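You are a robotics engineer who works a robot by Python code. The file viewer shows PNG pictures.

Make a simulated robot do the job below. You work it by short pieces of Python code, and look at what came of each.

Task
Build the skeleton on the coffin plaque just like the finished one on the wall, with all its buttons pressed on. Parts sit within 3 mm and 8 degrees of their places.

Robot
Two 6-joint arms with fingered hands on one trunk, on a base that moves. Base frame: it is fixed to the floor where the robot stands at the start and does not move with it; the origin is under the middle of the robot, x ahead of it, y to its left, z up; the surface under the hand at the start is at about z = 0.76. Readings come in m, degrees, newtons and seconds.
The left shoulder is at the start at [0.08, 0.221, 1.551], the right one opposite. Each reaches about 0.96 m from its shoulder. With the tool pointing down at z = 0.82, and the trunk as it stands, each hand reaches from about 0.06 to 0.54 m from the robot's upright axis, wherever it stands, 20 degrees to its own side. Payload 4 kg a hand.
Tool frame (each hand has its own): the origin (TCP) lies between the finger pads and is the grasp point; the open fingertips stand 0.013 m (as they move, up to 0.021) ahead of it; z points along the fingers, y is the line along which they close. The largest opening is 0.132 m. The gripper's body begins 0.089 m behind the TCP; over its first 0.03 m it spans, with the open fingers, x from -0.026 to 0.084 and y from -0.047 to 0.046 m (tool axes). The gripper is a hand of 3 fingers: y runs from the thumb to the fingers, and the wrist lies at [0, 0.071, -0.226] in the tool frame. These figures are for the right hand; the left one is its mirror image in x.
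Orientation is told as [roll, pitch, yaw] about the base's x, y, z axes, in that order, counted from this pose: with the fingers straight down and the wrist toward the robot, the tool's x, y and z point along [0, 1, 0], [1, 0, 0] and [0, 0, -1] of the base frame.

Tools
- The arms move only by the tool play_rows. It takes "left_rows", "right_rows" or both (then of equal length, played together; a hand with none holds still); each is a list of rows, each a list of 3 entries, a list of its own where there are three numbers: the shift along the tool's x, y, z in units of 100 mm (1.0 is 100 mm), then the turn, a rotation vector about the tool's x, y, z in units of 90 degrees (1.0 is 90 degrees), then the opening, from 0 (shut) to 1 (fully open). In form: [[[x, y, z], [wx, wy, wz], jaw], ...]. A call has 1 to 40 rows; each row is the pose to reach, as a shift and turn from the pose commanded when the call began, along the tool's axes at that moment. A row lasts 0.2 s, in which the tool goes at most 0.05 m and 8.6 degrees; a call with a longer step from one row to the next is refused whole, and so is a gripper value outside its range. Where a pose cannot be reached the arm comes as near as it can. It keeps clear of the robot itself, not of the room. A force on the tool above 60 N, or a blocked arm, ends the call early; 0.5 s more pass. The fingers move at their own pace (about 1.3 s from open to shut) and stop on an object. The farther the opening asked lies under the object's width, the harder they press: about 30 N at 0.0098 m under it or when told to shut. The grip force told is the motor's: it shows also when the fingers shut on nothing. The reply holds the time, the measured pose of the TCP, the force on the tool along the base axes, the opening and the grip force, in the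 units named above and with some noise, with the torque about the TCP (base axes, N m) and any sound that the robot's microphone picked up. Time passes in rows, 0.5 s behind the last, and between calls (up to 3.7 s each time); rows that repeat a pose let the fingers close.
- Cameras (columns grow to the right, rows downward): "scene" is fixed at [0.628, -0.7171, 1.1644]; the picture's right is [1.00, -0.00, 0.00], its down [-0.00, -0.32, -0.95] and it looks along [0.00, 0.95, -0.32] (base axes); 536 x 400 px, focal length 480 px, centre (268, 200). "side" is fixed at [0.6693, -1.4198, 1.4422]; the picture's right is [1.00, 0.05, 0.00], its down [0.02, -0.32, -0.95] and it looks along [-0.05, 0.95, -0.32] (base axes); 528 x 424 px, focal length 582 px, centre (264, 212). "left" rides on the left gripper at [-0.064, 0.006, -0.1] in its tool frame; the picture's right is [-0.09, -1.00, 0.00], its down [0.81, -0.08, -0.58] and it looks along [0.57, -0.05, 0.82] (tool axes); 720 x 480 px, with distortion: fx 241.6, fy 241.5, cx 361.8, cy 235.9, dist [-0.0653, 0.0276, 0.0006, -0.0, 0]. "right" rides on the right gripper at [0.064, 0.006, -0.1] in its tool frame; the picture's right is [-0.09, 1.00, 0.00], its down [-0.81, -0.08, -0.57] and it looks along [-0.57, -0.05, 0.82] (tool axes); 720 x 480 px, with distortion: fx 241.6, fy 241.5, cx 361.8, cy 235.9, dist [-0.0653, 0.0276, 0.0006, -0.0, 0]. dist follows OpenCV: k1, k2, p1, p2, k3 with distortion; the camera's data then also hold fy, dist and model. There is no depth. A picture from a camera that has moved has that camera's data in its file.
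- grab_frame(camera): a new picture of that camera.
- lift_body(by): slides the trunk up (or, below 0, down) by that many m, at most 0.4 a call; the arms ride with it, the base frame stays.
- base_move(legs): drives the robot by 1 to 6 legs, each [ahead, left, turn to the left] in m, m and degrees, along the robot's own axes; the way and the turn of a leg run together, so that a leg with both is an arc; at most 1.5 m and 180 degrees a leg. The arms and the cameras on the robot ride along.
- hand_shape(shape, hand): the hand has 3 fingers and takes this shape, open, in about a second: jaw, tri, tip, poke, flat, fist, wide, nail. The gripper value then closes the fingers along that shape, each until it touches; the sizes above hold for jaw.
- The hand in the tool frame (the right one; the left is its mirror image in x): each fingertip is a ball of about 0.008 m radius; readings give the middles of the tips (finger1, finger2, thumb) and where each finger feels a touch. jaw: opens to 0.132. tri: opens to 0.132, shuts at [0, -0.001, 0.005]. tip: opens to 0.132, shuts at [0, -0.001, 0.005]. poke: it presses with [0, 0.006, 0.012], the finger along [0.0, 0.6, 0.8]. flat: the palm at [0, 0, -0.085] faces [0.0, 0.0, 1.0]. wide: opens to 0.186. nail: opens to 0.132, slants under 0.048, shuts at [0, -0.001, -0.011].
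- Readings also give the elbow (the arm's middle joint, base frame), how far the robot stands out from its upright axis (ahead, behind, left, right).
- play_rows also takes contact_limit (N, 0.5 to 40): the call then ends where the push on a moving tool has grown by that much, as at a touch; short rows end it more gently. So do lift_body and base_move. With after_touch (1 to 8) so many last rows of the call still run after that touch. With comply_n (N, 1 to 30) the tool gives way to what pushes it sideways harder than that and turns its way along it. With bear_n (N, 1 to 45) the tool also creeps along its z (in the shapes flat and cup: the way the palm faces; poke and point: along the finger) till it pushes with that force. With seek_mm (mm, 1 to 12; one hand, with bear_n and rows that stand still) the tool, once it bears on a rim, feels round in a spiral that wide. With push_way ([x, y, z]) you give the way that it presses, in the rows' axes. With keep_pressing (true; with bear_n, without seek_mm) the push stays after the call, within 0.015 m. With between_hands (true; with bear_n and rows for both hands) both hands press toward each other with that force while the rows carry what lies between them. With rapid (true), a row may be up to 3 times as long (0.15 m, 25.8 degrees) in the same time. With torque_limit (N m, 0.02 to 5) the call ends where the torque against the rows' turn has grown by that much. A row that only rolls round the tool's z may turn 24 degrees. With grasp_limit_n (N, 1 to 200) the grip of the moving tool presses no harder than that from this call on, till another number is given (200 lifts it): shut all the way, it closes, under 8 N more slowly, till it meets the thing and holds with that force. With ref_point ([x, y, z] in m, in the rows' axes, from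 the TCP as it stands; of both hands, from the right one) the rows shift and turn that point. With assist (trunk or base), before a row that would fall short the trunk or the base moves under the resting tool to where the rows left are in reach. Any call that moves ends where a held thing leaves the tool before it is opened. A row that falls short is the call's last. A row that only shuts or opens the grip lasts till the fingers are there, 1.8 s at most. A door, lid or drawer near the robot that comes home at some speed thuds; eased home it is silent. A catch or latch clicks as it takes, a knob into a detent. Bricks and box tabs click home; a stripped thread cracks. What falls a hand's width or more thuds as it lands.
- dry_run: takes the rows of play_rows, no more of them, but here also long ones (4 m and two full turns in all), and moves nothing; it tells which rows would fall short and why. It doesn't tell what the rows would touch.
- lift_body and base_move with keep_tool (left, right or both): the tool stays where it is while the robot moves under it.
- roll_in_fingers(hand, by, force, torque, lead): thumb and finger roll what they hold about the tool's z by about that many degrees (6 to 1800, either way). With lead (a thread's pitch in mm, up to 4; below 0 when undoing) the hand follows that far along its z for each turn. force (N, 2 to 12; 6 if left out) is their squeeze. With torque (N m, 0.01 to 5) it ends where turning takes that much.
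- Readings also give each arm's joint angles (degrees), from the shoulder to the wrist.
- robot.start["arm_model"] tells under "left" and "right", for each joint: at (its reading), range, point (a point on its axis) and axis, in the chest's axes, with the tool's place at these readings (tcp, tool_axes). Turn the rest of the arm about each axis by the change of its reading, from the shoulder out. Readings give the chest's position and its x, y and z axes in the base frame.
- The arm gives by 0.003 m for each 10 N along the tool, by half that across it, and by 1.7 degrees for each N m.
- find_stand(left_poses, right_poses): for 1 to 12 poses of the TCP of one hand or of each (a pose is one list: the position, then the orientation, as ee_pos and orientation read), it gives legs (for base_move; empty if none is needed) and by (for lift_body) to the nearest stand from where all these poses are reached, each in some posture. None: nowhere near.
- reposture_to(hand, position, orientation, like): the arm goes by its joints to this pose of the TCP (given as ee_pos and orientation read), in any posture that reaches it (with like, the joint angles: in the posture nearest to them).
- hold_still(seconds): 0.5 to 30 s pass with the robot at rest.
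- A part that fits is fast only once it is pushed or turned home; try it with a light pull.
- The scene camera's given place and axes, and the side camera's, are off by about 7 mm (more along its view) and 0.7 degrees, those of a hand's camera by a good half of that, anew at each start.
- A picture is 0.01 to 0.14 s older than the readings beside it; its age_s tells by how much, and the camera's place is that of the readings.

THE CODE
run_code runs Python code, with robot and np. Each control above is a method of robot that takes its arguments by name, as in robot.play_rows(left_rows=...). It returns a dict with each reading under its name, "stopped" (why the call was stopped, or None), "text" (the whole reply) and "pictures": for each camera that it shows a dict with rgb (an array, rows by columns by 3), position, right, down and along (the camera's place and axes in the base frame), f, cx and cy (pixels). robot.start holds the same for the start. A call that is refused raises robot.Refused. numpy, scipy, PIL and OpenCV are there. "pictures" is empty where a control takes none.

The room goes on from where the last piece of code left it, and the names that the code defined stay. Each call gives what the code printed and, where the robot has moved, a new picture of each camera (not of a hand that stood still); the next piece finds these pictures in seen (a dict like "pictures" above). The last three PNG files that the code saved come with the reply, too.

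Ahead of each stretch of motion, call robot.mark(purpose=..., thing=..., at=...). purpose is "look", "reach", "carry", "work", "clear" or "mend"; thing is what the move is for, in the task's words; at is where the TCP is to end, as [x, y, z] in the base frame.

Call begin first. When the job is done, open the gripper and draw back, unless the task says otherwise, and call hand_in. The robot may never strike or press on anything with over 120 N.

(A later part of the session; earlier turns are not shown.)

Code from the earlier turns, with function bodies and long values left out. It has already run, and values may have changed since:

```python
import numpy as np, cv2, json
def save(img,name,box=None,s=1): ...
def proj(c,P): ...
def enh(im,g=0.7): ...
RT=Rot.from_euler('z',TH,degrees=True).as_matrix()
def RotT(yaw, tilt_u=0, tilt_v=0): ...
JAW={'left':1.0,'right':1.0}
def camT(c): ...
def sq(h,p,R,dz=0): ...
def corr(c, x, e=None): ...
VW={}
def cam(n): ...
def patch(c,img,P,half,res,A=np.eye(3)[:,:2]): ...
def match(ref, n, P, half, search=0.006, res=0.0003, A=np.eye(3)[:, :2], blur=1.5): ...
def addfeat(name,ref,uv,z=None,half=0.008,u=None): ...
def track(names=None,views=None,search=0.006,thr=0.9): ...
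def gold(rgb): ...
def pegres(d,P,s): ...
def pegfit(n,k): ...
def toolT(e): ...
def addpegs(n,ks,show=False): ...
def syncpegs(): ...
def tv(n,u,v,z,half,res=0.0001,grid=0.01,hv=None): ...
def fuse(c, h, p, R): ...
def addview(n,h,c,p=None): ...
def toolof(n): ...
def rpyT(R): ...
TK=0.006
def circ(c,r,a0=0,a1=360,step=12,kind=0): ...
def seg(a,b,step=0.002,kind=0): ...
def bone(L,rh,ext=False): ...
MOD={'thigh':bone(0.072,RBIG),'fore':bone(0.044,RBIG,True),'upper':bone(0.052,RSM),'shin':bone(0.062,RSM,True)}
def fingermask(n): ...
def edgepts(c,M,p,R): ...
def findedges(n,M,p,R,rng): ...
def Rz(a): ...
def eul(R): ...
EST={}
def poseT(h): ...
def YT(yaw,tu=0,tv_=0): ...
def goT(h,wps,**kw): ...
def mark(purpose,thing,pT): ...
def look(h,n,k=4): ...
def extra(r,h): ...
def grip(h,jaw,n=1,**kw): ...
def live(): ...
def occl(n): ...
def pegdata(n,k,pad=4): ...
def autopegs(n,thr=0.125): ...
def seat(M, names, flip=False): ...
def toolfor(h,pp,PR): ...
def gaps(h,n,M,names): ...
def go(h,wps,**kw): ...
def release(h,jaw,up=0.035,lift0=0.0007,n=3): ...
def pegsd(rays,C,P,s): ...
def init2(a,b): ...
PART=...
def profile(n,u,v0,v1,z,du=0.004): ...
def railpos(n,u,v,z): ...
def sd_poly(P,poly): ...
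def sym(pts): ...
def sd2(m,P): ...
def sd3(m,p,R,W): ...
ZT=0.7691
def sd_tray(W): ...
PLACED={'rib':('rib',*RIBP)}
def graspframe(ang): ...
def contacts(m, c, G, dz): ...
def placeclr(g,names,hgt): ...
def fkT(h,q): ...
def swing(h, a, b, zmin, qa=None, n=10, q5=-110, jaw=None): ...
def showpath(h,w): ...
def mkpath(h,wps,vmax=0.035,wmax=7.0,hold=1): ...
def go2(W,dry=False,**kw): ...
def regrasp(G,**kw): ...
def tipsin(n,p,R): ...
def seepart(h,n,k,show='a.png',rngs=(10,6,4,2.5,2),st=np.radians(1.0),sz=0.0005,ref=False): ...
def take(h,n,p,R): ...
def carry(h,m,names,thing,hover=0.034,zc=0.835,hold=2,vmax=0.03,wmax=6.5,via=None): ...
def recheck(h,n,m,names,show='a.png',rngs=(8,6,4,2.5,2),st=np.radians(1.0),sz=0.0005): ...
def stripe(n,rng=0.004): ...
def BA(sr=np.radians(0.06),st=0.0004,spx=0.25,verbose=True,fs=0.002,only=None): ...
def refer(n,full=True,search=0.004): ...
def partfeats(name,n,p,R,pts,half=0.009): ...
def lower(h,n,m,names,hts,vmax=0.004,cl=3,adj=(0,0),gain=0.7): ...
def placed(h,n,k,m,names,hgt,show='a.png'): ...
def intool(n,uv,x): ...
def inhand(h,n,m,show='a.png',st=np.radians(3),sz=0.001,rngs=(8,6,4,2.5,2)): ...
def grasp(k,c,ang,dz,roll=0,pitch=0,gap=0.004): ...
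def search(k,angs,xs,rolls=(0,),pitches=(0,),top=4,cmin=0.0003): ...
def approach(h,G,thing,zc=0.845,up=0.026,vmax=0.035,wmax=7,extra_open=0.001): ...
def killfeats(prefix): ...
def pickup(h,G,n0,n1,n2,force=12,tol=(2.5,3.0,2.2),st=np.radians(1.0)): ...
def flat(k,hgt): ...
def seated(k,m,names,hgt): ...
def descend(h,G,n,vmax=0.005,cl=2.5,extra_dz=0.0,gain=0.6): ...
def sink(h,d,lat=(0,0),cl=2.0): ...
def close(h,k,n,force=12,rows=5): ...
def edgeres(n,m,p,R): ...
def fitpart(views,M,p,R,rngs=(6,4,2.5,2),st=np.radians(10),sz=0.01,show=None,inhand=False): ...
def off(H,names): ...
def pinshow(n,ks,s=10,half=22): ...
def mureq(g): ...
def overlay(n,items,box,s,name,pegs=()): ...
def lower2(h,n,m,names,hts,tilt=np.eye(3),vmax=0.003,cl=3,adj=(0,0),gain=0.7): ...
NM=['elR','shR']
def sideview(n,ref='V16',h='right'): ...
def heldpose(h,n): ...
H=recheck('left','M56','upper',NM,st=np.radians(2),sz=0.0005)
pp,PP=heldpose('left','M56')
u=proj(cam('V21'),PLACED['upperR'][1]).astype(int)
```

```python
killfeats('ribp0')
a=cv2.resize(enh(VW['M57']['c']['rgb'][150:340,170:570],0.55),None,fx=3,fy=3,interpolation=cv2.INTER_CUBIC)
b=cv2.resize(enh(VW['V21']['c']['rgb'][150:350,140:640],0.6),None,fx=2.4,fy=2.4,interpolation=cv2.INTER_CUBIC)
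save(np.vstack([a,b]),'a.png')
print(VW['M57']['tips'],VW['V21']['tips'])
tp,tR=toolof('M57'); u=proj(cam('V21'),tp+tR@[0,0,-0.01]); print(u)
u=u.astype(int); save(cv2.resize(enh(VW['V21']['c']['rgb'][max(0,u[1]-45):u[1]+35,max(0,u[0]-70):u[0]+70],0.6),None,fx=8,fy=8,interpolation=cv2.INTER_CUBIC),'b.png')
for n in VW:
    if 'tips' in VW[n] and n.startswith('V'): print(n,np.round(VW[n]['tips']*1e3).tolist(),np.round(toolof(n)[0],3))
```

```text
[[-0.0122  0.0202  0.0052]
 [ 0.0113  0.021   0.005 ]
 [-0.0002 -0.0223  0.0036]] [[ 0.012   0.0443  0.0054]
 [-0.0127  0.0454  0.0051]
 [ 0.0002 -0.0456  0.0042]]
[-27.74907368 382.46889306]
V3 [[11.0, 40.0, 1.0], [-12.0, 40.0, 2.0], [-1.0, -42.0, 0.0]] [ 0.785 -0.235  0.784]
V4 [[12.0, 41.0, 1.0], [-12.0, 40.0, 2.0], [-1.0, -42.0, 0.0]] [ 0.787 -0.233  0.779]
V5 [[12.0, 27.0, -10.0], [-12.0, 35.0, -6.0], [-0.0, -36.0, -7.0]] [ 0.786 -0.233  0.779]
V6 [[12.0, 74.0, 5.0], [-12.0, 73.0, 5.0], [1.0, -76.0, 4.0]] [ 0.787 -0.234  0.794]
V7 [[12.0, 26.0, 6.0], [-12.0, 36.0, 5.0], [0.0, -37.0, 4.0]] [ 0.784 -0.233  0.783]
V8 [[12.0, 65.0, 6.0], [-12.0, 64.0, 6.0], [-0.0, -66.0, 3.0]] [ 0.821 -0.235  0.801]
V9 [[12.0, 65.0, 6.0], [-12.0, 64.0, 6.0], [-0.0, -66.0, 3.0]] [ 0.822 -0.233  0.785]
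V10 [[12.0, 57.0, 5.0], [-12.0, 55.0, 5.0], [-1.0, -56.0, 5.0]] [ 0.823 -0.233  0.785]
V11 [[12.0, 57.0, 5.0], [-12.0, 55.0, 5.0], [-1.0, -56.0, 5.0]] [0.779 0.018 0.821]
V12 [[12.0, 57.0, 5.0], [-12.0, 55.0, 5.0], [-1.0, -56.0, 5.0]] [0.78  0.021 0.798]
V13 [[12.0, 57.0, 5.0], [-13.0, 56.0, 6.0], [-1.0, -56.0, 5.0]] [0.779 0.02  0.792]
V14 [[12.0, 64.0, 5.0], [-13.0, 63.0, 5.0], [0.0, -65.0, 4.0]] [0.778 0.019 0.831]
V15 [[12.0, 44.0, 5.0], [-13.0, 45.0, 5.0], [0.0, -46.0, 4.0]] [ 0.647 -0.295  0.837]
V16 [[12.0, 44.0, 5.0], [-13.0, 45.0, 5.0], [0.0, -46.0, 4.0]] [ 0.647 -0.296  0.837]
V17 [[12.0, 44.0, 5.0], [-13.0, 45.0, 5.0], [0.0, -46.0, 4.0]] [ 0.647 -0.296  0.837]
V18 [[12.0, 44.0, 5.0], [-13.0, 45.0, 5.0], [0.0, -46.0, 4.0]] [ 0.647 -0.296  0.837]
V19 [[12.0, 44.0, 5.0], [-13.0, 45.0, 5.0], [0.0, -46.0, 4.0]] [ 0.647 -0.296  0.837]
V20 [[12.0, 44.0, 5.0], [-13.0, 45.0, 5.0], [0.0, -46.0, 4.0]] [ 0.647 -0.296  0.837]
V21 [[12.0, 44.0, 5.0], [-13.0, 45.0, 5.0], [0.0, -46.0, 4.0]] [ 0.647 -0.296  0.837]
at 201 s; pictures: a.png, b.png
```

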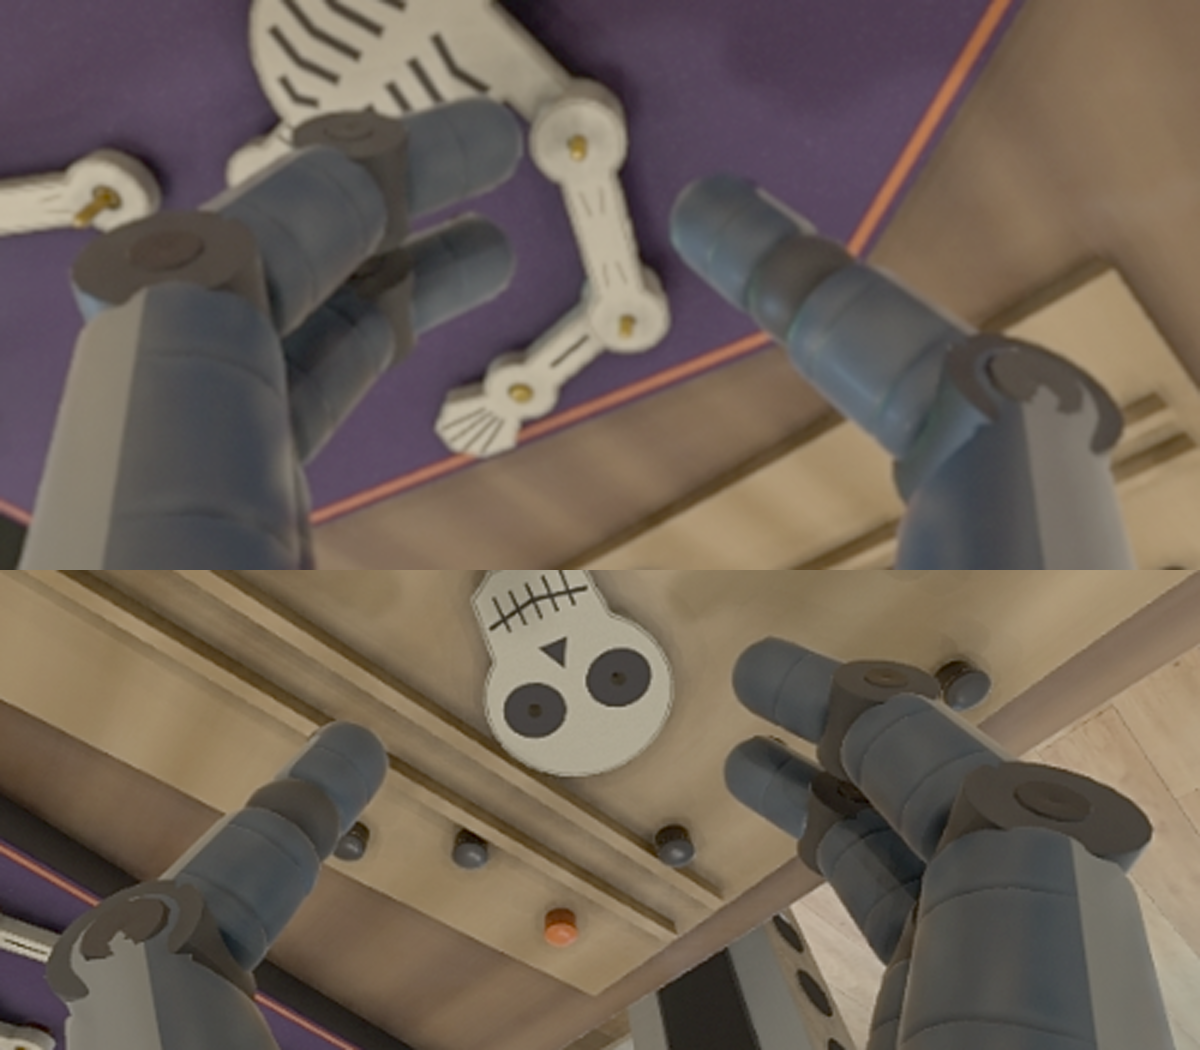

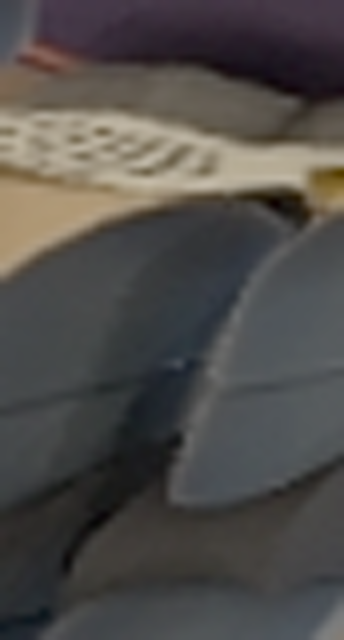

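```python
print('open .026', intool('M57',[286.7,193.3],-0.0212), intool('M57',[225.7,233.3],-0.0225), 'thumb', intool('M57',[511,275],-0.012), intool('M57',[437,243],0.0))
print('open .073', intool('V21',[508.7,195],0.0212), intool('V21',[578.3,245.8],0.0225), 'thumb', intool('V21',[191.5,296],0.012), intool('V21',[261,251],0.0))
ims=[enh(VW[n]['c']['rgb'][130:370,120:660],0.6) for n in ('V3','V5','V6','V10')]
save(np.vstack([np.hstack(ims[:2]),np.hstack(ims[2:])]),'a.png',s=1.3)
for psi in (150,160,170,177,185): print(psi,sq('left',np.array([0.675,0.2215,0.784]),RotT(psi)),sq('left',np.array([0.59,0.2215,0.784]),RotT(psi)))
for psi in (24,35,45,55,65,114.7,150,160,170): print('place',psi,sq('left',np.array([0.769,0.089,0.80]),RotT(psi)))
```

```text
open .026 [-21.2  35.6 -13.7] [-22.5  45.4 -45.7] thumb [-12.  -47.7 -44.3] [  0.  -33.1 -11.1]
open .073 [ 21.2  54.  -16.9] [ 22.5  55.8 -50.3] thumb [ 12.  -58.1 -49.1] [  0.  -51.7 -12.3]
150 [1, -1, 106, 21, -71, 148] m24 [2, -14, 118, 21, -70, 147] m25
160 [-1, -1, 106, 14, -67, 159] m13 [-1, -14, 119, 14, -67, 159] m13
170 [-2, -2, 107, 6, -65, 172] m0 [-3, -15, 119, 5, -65, 172] m-0
177 [-4, -2, 107, 0, -65, -179] m-7 [-5, -15, 119, -1, -65, -178] m-6
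185 [-5, -2, 107, -7, -66, -169] m3 [-7, -15, 119, -8, -65, -168] m4
place 24 [-13, 39, 50, 26, -121, 44] m-6
place 35 [-12, 37, 54, 32, -117, 55] m-2
place 45 [-11, 35, 58, 35, -113, 64] m2
place 55 [-10, 33, 61, 38, -109, 73] m6
place 65 [-10, 31, 65, 40, -104, 82] m11
place 114.7 [-11, 20, 81, 33, -78, 125] m37
place 150 [-15, 16, 87, 11, -65, 164] m8
place 160 [-16, 16, 87, 3, -63, 176] m-4
place 170 [-18, 16, 87, -5, -64, -172] m0
at 201 s; pictures: a.png
```

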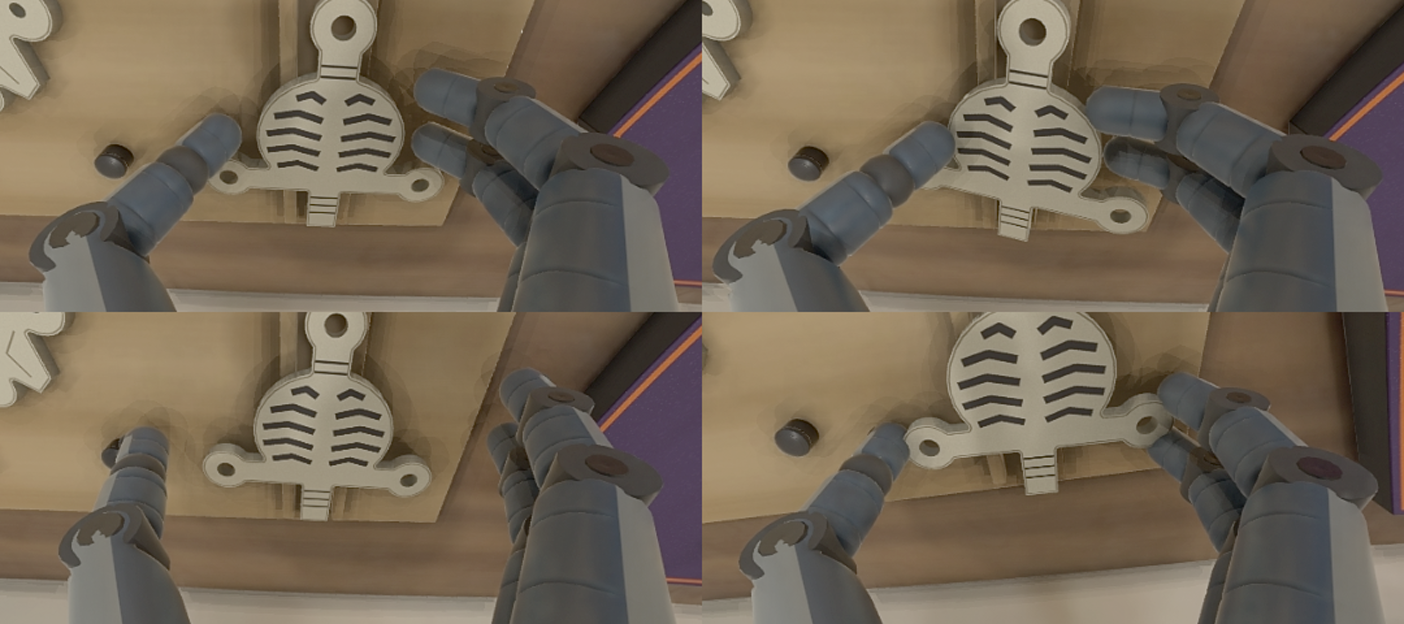

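```python
m,p,R=PART['skull']; p1,R1,info=fitpart(['V16','V15'],MOD[m],p,R,st=np.radians(0.5),sz=0.0005,show='a.png'); print(np.round(p1,4),eul(R1),info)
save(tv('V16',0.66,-0.31,0.7765,0.15,res=0.0003,grid=0.02),'b.png')
for psi in (-158,-152,-146): print(psi,sq('right',np.array([0.6276,-0.2876,0.783]),RotT(psi)),sq('right',np.array([0.72,-0.238,0.79]),RotT(psi)))
for psi in (-120,-110,-100,-90): print(psi,sq('right',np.array([0.72,-0.238,0.79]),RotT(psi)))
for psi in (90,100,110,120,130): print(psi,sq('right',np.array([0.852,0.023,0.80]),RotT(psi)),sq('right',np.array([0.852,0.023,0.83]),RotT(psi)))
```

```text
[ 0.6287 -0.2883  0.7747] [ -0.4   0.7 153.5] {'n': [113, 113], 'med': 0.09, 'sd': [0.2, 0.1, 0.4, 0.4, 0.4, 0.3], 'bias': [-0.04, -0.02]}
-158 [21, -5, 111, 27, -75, 138] m34 [10, 6, 99, 21, -71, 147] m25
-152 [22, -5, 110, 30, -78, 132] m37 [11, 7, 98, 25, -73, 141] m31
-146 [22, -4, 109, 33, -82, 126] m33 [11, 8, 97, 28, -76, 135] m37
-120 [14, 12, 92, 38, -90, 111] m25
-110 [14, 14, 89, 40, -96, 103] m19
-100 [14, 16, 86, 41, -102, 95] m13
-90 [14, 18, 84, 41, -107, 87] m8
90 none none
100 none [-25, 58, 21, -38, -91, -70] m19
110 [-26, 56, 18, -40, -82, -75] m16 [-26, 51, 34, -40, -90, -82] m25
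120 [-26, 49, 33, -41, -81, -88] m31 [-26, 46, 42, -40, -86, -92] m29
130 [-25, 44, 41, -40, -77, -98] m38 [-25, 43, 48, -39, -82, -102] m33
at 201 s; pictures: a.png, b.png
```

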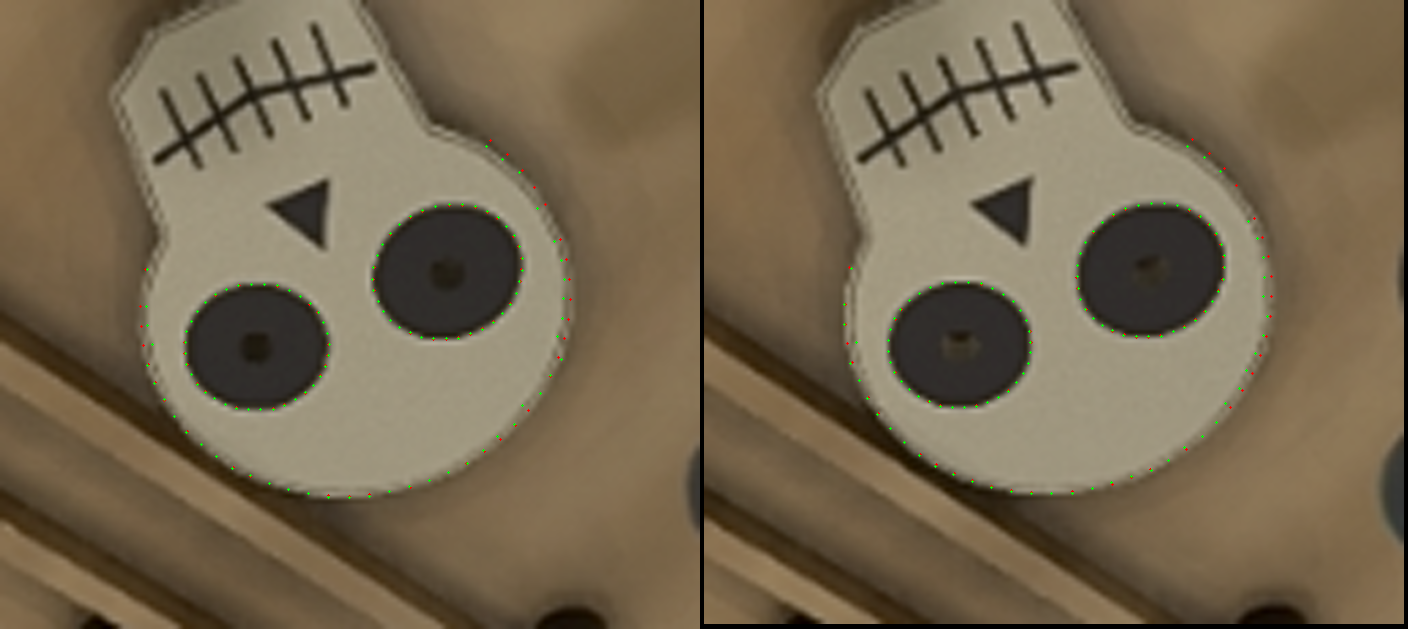

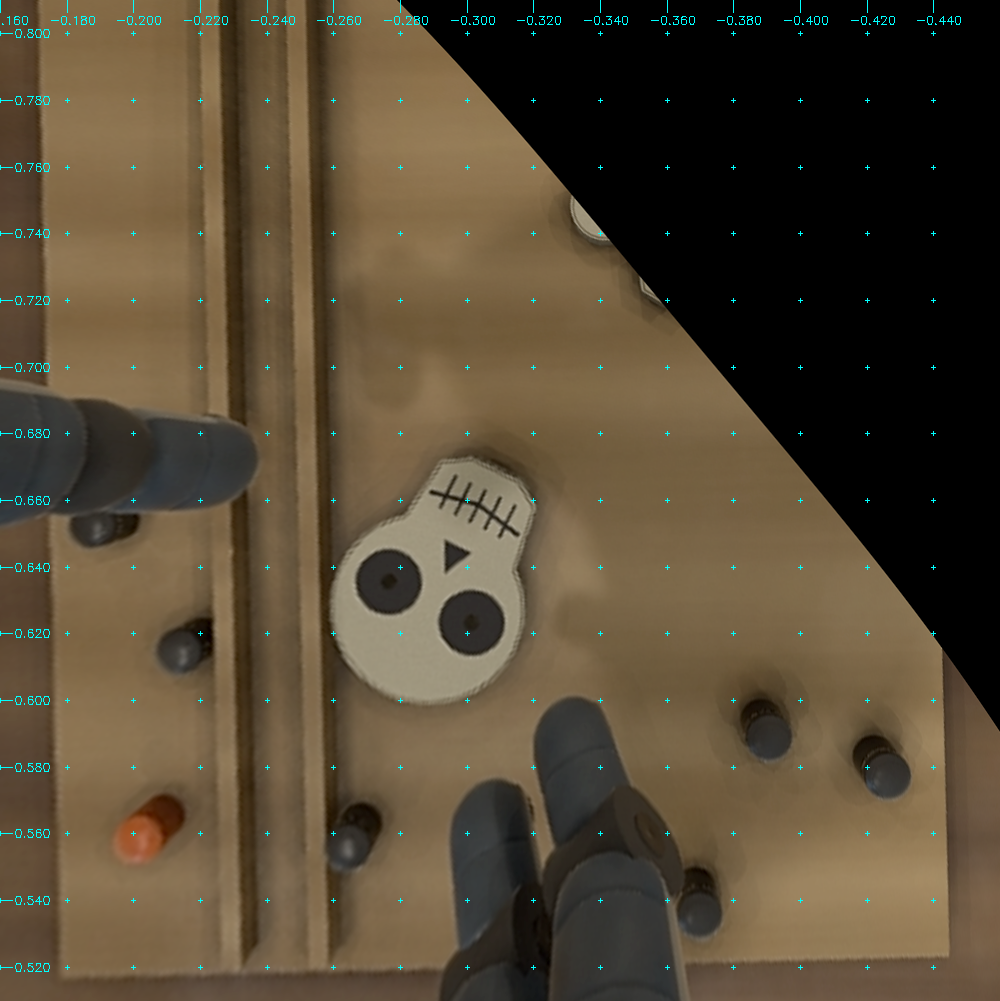

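```python
PART['skull']=('skull',np.array([0.6287,-0.2883,0.7749]),Rz(153.5)); killfeats('skull_')
EST['right']=toolof('V16')
def cran(psi):
    m,p,R=PART['skull']; C=p+R@[0.002,0,0]; Rt=YT(psi); return np.r_[(C-0.0006*Rt[:,1])[:2],ZT+0.0137],Rt
t,Rt=cran(-152); mark('reach','skull',t)
r=goT('right',[(t+[0,0,0.02],Rt,0.064/0.132)],vmax=0.02,wmax=5,hold=2); extra(r,'right')
p,R=seepart('right','V22','skull',ref=True,st=np.radians(0.5),sz=0.0004)
```

```text
right rows 8 unreached 0 margin 20.6 max joint step 4 end q [ 22  -4 113  29 -81 133]
right T [ 0.629  -0.2868  0.8035] rpyT [  -0.2   -0.1 -152. ] F [-0.4, -0.1, 0.3] op 0.0648 grip 0.2 q [ 22  -4 113  30 -82 133]
t 203.2 stopped: None
['right_mean force: [0.03, -0.21, 0.18]', 'right_ft_torque: [-0.02, 0.02, -0.02]', 'right_fingertips: [[0.0127, 0.0395, 0.005], [-0.0129, 0.0401, 0.0054], [0.0001, -0.0409, 0.0037]]', "right joints allow a turn about the tool's z of: [30.0, -50.0]"]
  V22 1 pts rms 0.43 worst ribp1 0.4; 6 line pts rms 0.03 e [ 0.02 -0.06  0.05] [-0.4 -0.3 -0.2]
skull moved [ 0.1 -0.1  0. ] [-0.3  0.2  0.1] {'n': [109], 'med': 0.06, 'sd': [0.1, 0.1, 0.3, 0.3, 0.4, 0.3], 'bias': [-0.07, 0.17]} 
 tips in part [[12.9, 37.9, 23.3], [34.1, 23.5, 22.9], [-23.6, -34.8, 23.9]]
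at 203 s; pictures: scene, right, side, a.png
```

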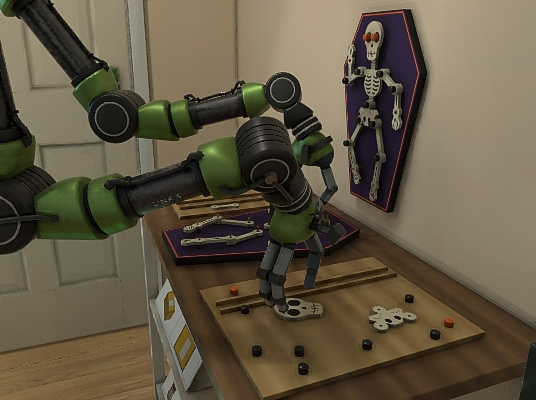

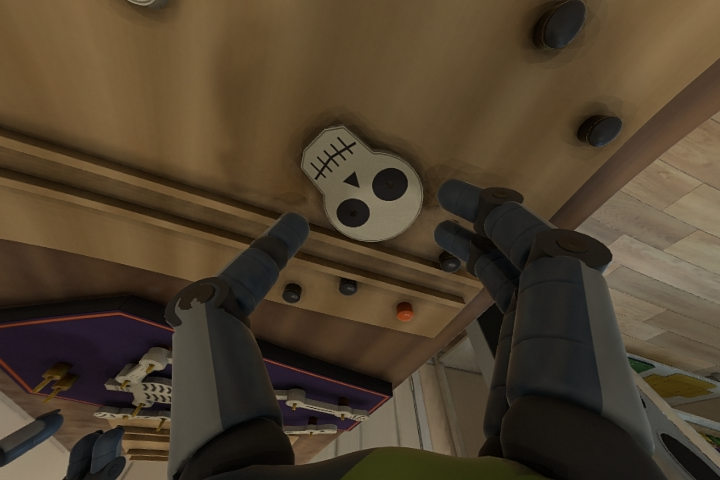

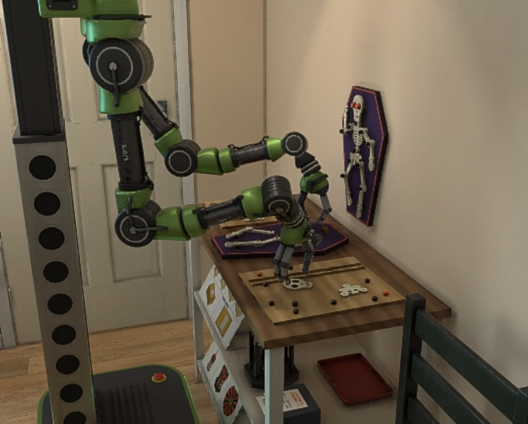

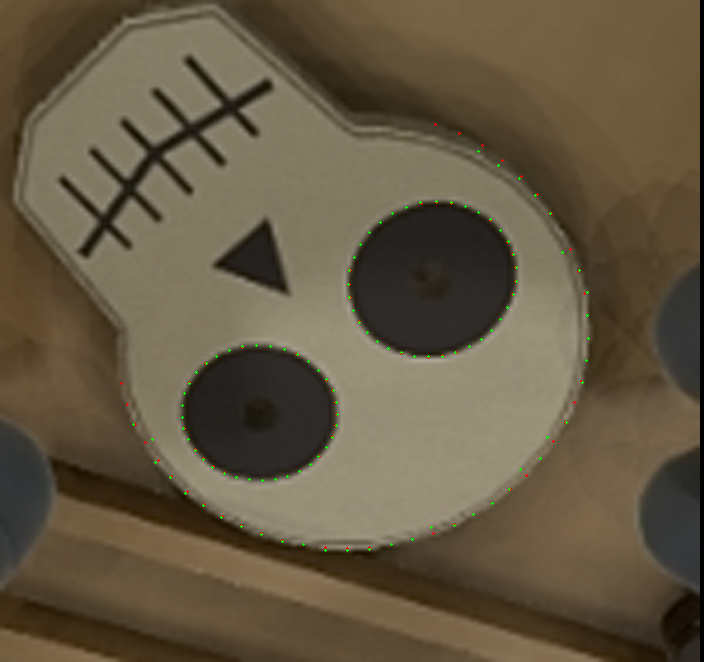

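```python
PART['skull']=('skull',p,R); t,Rt=cran(-152); t=t+Rt@[0,-0.0002,0]
e=t-EST['right'][0]; print(np.round(e*1e3,1))
r=goT('right',[(t+[0,0,0.006],Rt,None),(t-[0,0,0.0025],Rt,None)],vmax=0.004,wmax=2,contact_limit=3,hold=1); extra(r,'right')
p,R=seepart('right','V23','skull',st=np.radians(0.3),sz=0.0003)
```

```text
[ -1.4  -0.2 -20.1]
right rows 9 unreached 0 margin 33.8 max joint step 1 end q [ 22  -5 109  30 -78 131]
right T [ 0.6283 -0.2866  0.7841] rpyT [  -0.2   -0.1 -152. ] F [-0.2, 0.9, -0.1] op 0.0643 grip 0.1 q [ 22  -5 110  30 -79 131]
t 205.4 stopped: stopped in row 9 (right hand): the force on the tool changed by as much as was asked; the commanded pose now lies on the row's line, as far along as the tool got
['right_ft_torque: [-0.02, 0.05, 0.01]', 'right_fingertips: [[0.0127, 0.0395, 0.005], [-0.0129, 0.0401, 0.0054], [0.0001, -0.0409, 0.0037]]', "right joints allow a turn about the tool's z of: [30.0, -60.0]", "stopped in row 9 (right hand): the force on the tool changed by as much as was asked; the commanded pose now lies on the row's line, as far along as the tool got"]
skull moved [ 0.9 -0.5  0.3] [-0.1  0.1 -0.2] {'n': [109], 'med': 0.08, 'sd': [0.1, 0.1, 0.2, 0.2, 0.3, 0.2], 'bias': [-0.11, 0.32]} 
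 tips in part [[15.2, 38.8, 3.9], [36.4, 24.5, 3.5], [-21.1, -34.0, 4.3]]
at 205 s; pictures: scene, right, side, a.png
```

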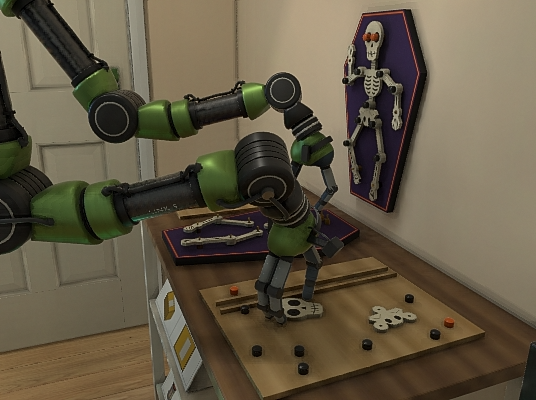

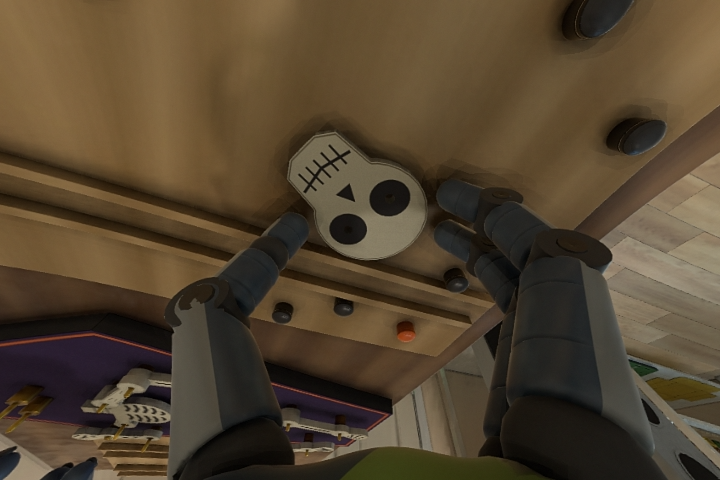

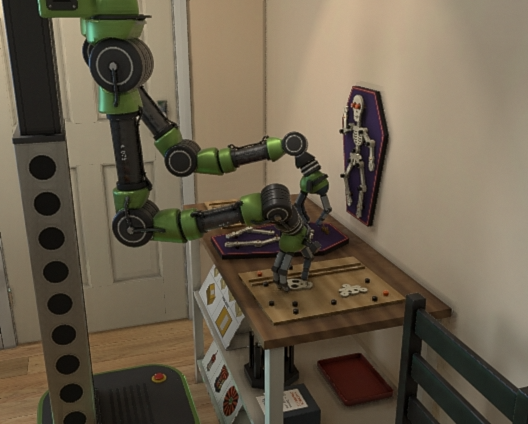

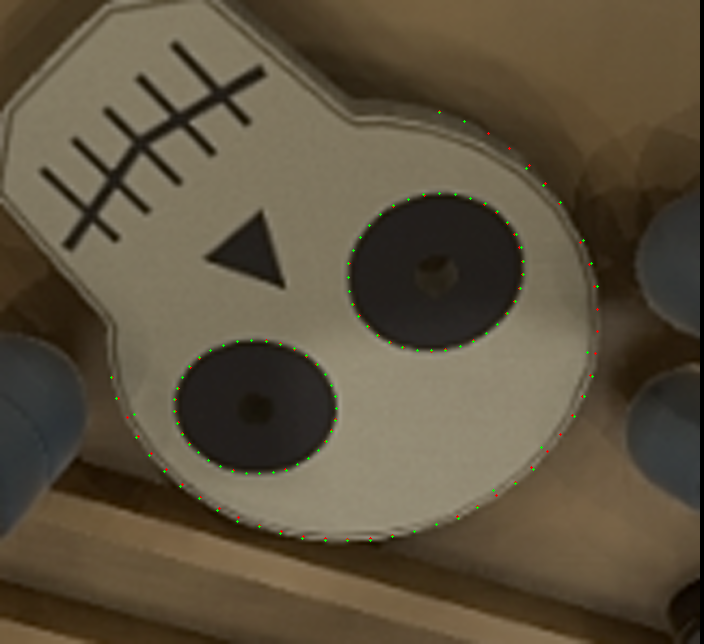

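```python
PART['skull']=('skull',p,R)
r=grip('right',JAW['right'],4,bear_n=3)
r=grip('right',0.0,6,bear_n=3,grasp_limit_n=5)
p,R=seepart('right','V24','skull',st=np.radians(2),sz=0.0007); take('right','V24',p,R); PART['skull']=('skull',p,R)
```

```text
right T [ 0.6286 -0.2863  0.784 ] rpyT [  -0.1   -0.1 -152. ] F [0.2, -0.9, 4.2] op 0.0647 grip 0.1 q [ 22  -5 110  30 -79 131]
t 206.3 stopped: None
['right_mean force: [0.0, -0.77, 2.37]', 'right_ft_torque: [-0.03, -0.03, 0.03]', 'right_fingertips: [[0.0119, 0.0405, 0.0054], [-0.0129, 0.0401, 0.0054], [0.0001, -0.0409, 0.0037]]', 'right_touch: [[0.0112, 0.0422, 0.0143], [-0.0119, 0.0419, 0.0138], [0.0002, -0.0449, 0.0137]]', "right joints allow a turn about the tool's z of: [30.0, -60.0]"]
right T [ 0.628  -0.2859  0.784 ] rpyT [  -0.1   -0.  -152. ] F [-0.5, 0.9, 2.4] op 0.0511 grip 4.7 q [ 22  -5 110  30 -79 131]
t 207.7 stopped: None
['right_mean force: [0.0, 0.41, 3.26]', 'right_ft_torque: [0.02, -0.03, -0.02]', 'right_fingertips: [[0.0117, 0.0341, 0.0053], [-0.0112, 0.0323, 0.0057], [0.0008, -0.034, 0.0041]]', 'right_touch: [[0.0099, 0.0297, 0.0089], [-0.0078, 0.0285, 0.0094], [0.0, -0.0293, 0.0089]]', "right joints allow a turn about the tool's z of: [30.0, -60.0]"]
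skull moved [-1.5  0.2 -0.4] [-0.1 -0.  -0. ] {'n': [98], 'med': 0.07, 'sd': [0.1, 0.2, 0.4, 0.4, 0.5, 0.3], 'bias': [-0.06, 0.22]} 
 tips in part [[13.0, 33.0, 3.3], [30.6, 18.3, 2.9], [-17.6, -28.8, 3.8]]
at 208 s; pictures: scene, right, side, a.png
```

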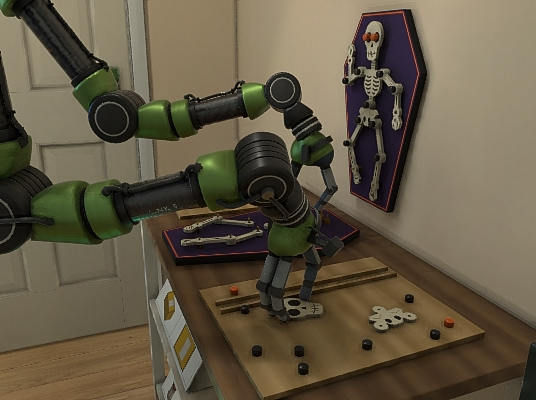

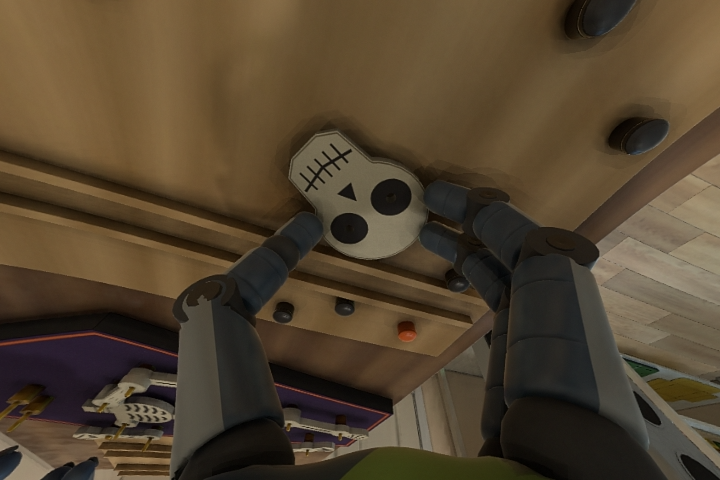

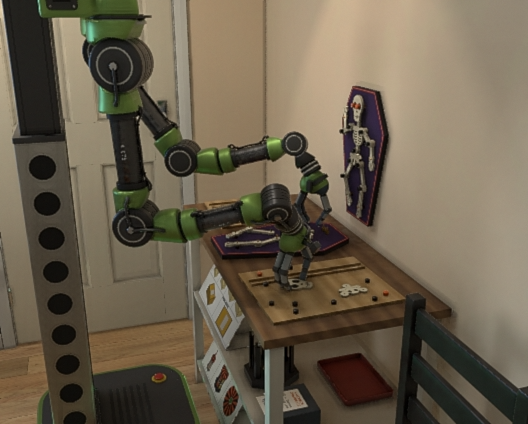

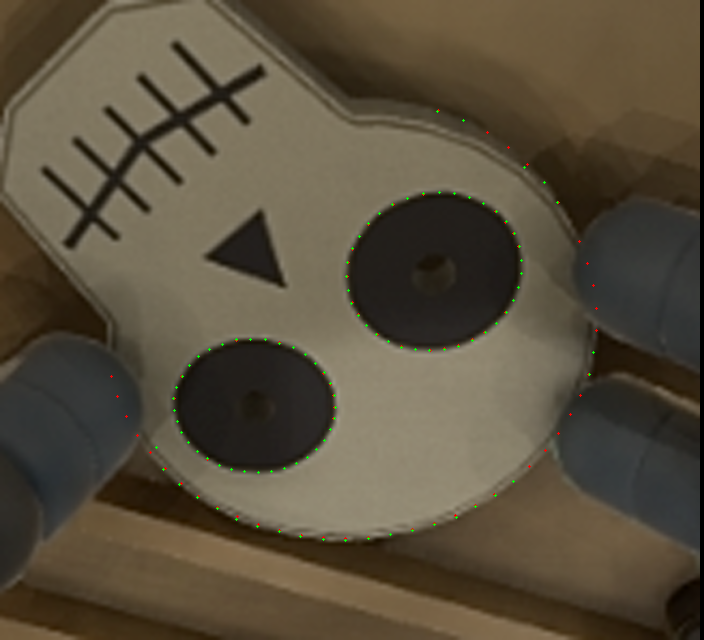

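```python
mark('carry','skull',np.array([0.72,-0.238,0.792]))
p0,R0_=EST['right']
r=goT('right',[(p0+[0,-0.001,0.006],R0_,0.0)],vmax=0.003,hold=1,grasp_limit_n=5); extra(r,'right')
inhand('right','V25','skull',st=np.radians(4),sz=0.004)
```

```text
right rows 6 unreached 0 margin 35.6 max joint step 0 end q [ 22  -4 111  30 -79 132]
right T [ 0.627  -0.2875  0.7868] rpyT [  -0.2   -0.1 -152. ] F [0.6, -0.7, -0.9] op 0.0407 grip 4.5 q [ 22  -5 111  30 -80 132]
t 209.0 stopped: None
['right_ft_torque: [-0.05, -0.01, 0.03]', 'right_fingertips: [[0.0123, 0.0286, 0.005], [-0.0125, 0.0279, 0.0045], [0.001, -0.0281, 0.0046]]', 'right_touch: [[0.0071, 0.0278, 0.014], [-0.0065, 0.0272, 0.0141], [-0.0005, -0.0297, 0.0144]]', "right joints allow a turn about the tool's z of: [30.0, -60.0]"]
in hand moved [-0.5 -1.2  4.1] [-0.   0.2 -0. ] {'n': [88], 'med': 0.06, 'sd': [0.3, 0.1, 0.5, 0.5, 0.6, 0.3], 'bias': [-0.08, 0.23]}
 tips in part [[9.5, 30.1, 7.7], [29.3, 15.2, 8.2], [-14.1, -22.6, 7.4]]
at 209 s; pictures: scene, right, side, a.png
```

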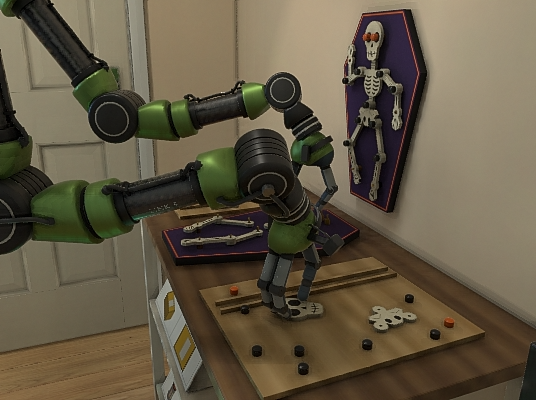

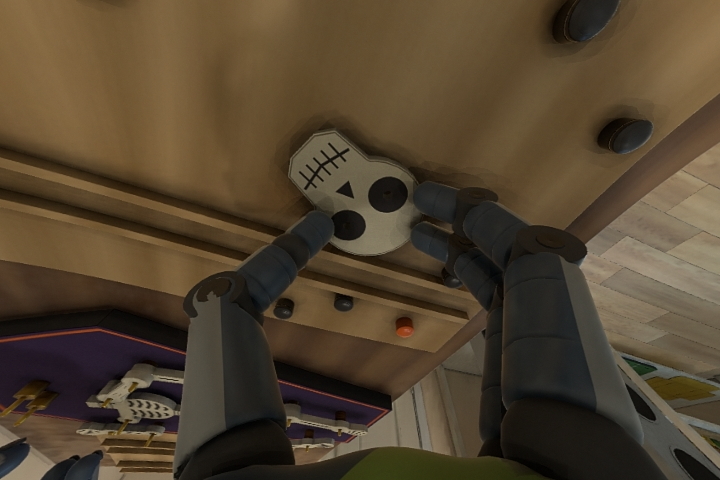

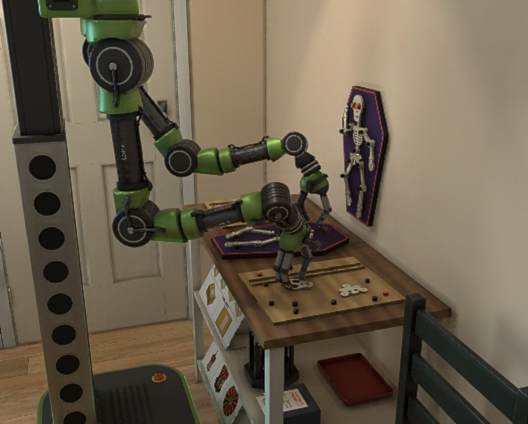

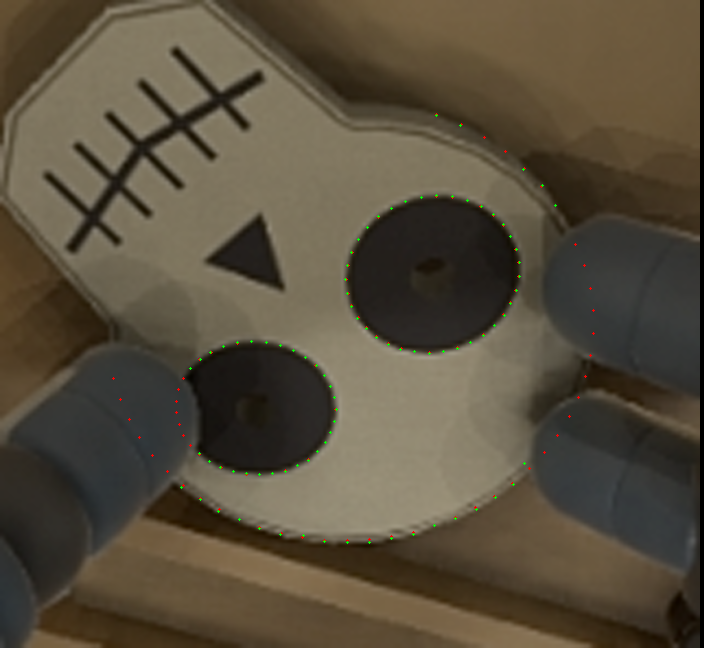

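```python
p0,R0_=EST['right']
r=goT('right',[(p0+[0,-0.001,0.006],R0_,0.0)],vmax=0.003,hold=1,grasp_limit_n=5); extra(r,'right')
inhand('right','V26','skull',st=np.radians(4),sz=0.004)
pp,PP=heldpose('right','V26'); print(np.round(pp,4),eul(PP))
```

```text
right rows 6 unreached 0 margin 35.0 max joint step 0 end q [ 22  -4 111  30 -80 132]
right T [ 0.6272 -0.2885  0.7942] rpyT [  -0.2   -0.1 -152. ] F [0.0, -0.4, -0.1] op 0.0401 grip 5.1 q [ 22  -4 112  30 -80 132]
t 210.4 stopped: None
['right_ft_torque: [-0.01, 0.0, 0.0]', 'right_fingertips: [[0.0123, 0.0286, 0.005], [-0.0125, 0.0279, 0.0045], [0.001, -0.0281, 0.0046]]', 'right_touch: [[0.0067, 0.0282, 0.0145], [-0.0065, 0.0268, 0.0148], [0.0003, -0.0303, 0.0127]]', "right joints allow a turn about the tool's z of: [30.0, -50.0]"]
in hand moved [ 0. -0.  0.] [0.6 0.3 0.1] {'n': [90], 'med': 0.06, 'sd': [0.3, 0.1, 0.5, 0.6, 0.6, 0.3], 'bias': [-0.07, 0.19]}
 tips in part [[9.6, 30.2, 7.5], [29.4, 15.2, 8.3], [-14.2, -22.5, 7.6]]
[ 0.6297 -0.2908  0.7811] [  0.    0.8 153.6]
at 210 s; pictures: scene, right, side, a.png
```

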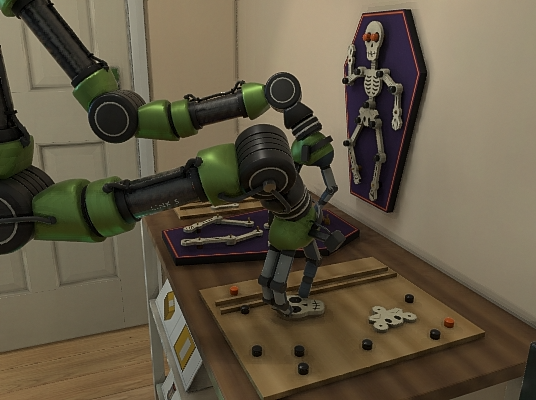

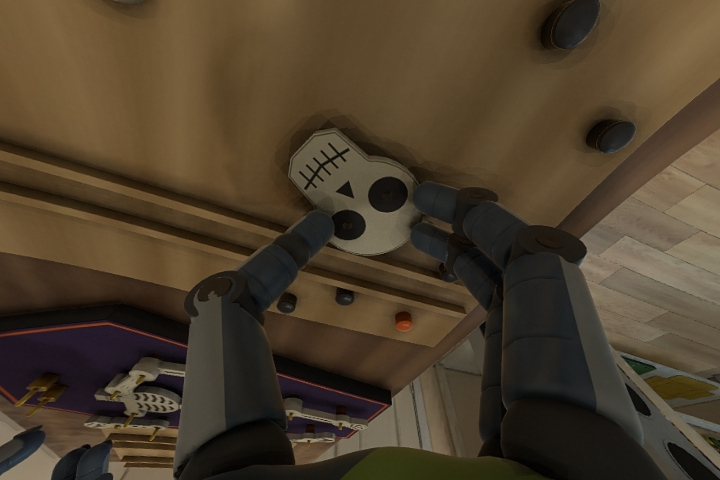

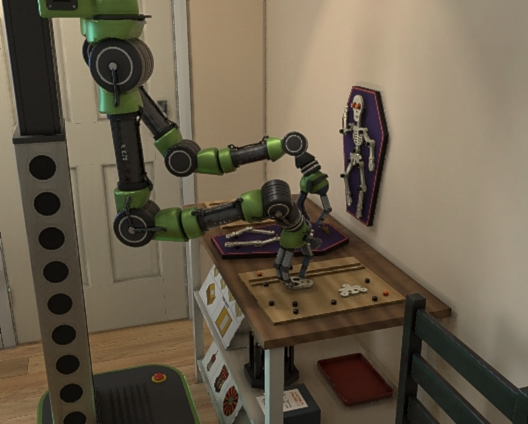

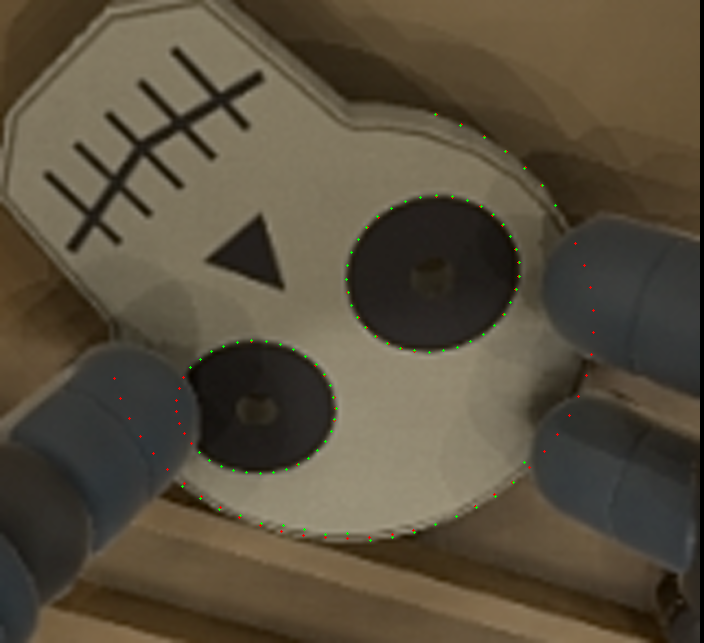

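```python
PRs=Rz(141); Cc=np.array([0.715,-0.2378+0.001]); ps=np.r_[Cc-PRs[:2,:2]@[0.002,0],0.777+TK]
hp,hR=toolfor('right',ps,PRs); p0,R0_=EST['right']; print(np.round(hp,4),np.round(rpyT(hR),1),sq('right',hp,RT@hR))
r=goT('right',[(p0+[0.003,0,0.014],R0_,None),(hp+[-0.004,-0.002,0.013],hR,None),(hp+[0,0,0.004],hR,None)],vmax=0.018,wmax=3.5,hold=0); 
r=goT('right',[(hp-[0,0,0.002],hR,None)],vmax=0.002,contact_limit=1.5,hold=1); extra(r,'right')
inhand('right','V27','skull',st=np.radians(2),sz=0.001); pp,PP=heldpose('right','V27'); print(np.round(pp,4),eul(PP))
```

```text
[ 0.7144 -0.236   0.7954] [  -0.7   -0.5 -164.5] [9, 6, 101, 17, -70, 155] m17
right rows 9 unreached 0 margin 16.4 max joint step 4 end q [  9   6 101  17 -71 156]
right T [ 0.7144 -0.2342  0.8011] rpyT [  -0.6   -0.6 -164.5] F [0.5, -0.1, -0.8] op 0.04 grip 5.3 q [  9   5 102  17 -71 156]
t 212.5 stopped: None
right rows 7 unreached 0 margin 16.3 max joint step 1 end q [  9   5 100  17 -70 155]
right T [ 0.714  -0.2355  0.7956] rpyT [  -0.7   -0.5 -164.4] F [-0.6, 0.2, 0.9] op 0.04 grip 4.8 q [  9   5 101  17 -71 155]
t 214.1 stopped: stopped in row 6 (right hand): the force on the tool changed by as much as was asked; the commanded pose now lies on the row's line, as far along as the tool got
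['right_ft_torque: [0.02, -0.02, 0.01]', 'right_fingertips: [[0.0123, 0.0286, 0.005], [-0.0125, 0.0279, 0.0045], [0.001, -0.0281, 0.0046]]', 'right_touch: [[0.0067, 0.0279, 0.0147], [-0.0065, 0.0269, 0.0142], [0.0003, -0.0295, 0.0132]]', "right joints allow a turn about the tool's z of: [10.0, -80.0]", "stopped in row 6 (right hand): the force on the tool changed by as much as was asked; the commanded pose now lies on the row's line, as far along as the tool got"]
in hand moved [-0.   0.1 -0. ] [0.2 2.1 0.2] {'n': [92], 'med': 0.11, 'sd': [0.3, 0.1, 0.5, 0.6, 0.6, 0.3], 'bias': [-0.22, -0.09]}
 tips in part [[9.4, 30.1, 7.7], [29.0, 15.0, 9.2], [-14.6, -22.5, 7.1]]
[ 0.7152 -0.2381  0.7827] [  0.5   2.2 141.4]
at 214 s; pictures: scene, right, side, a.png
```

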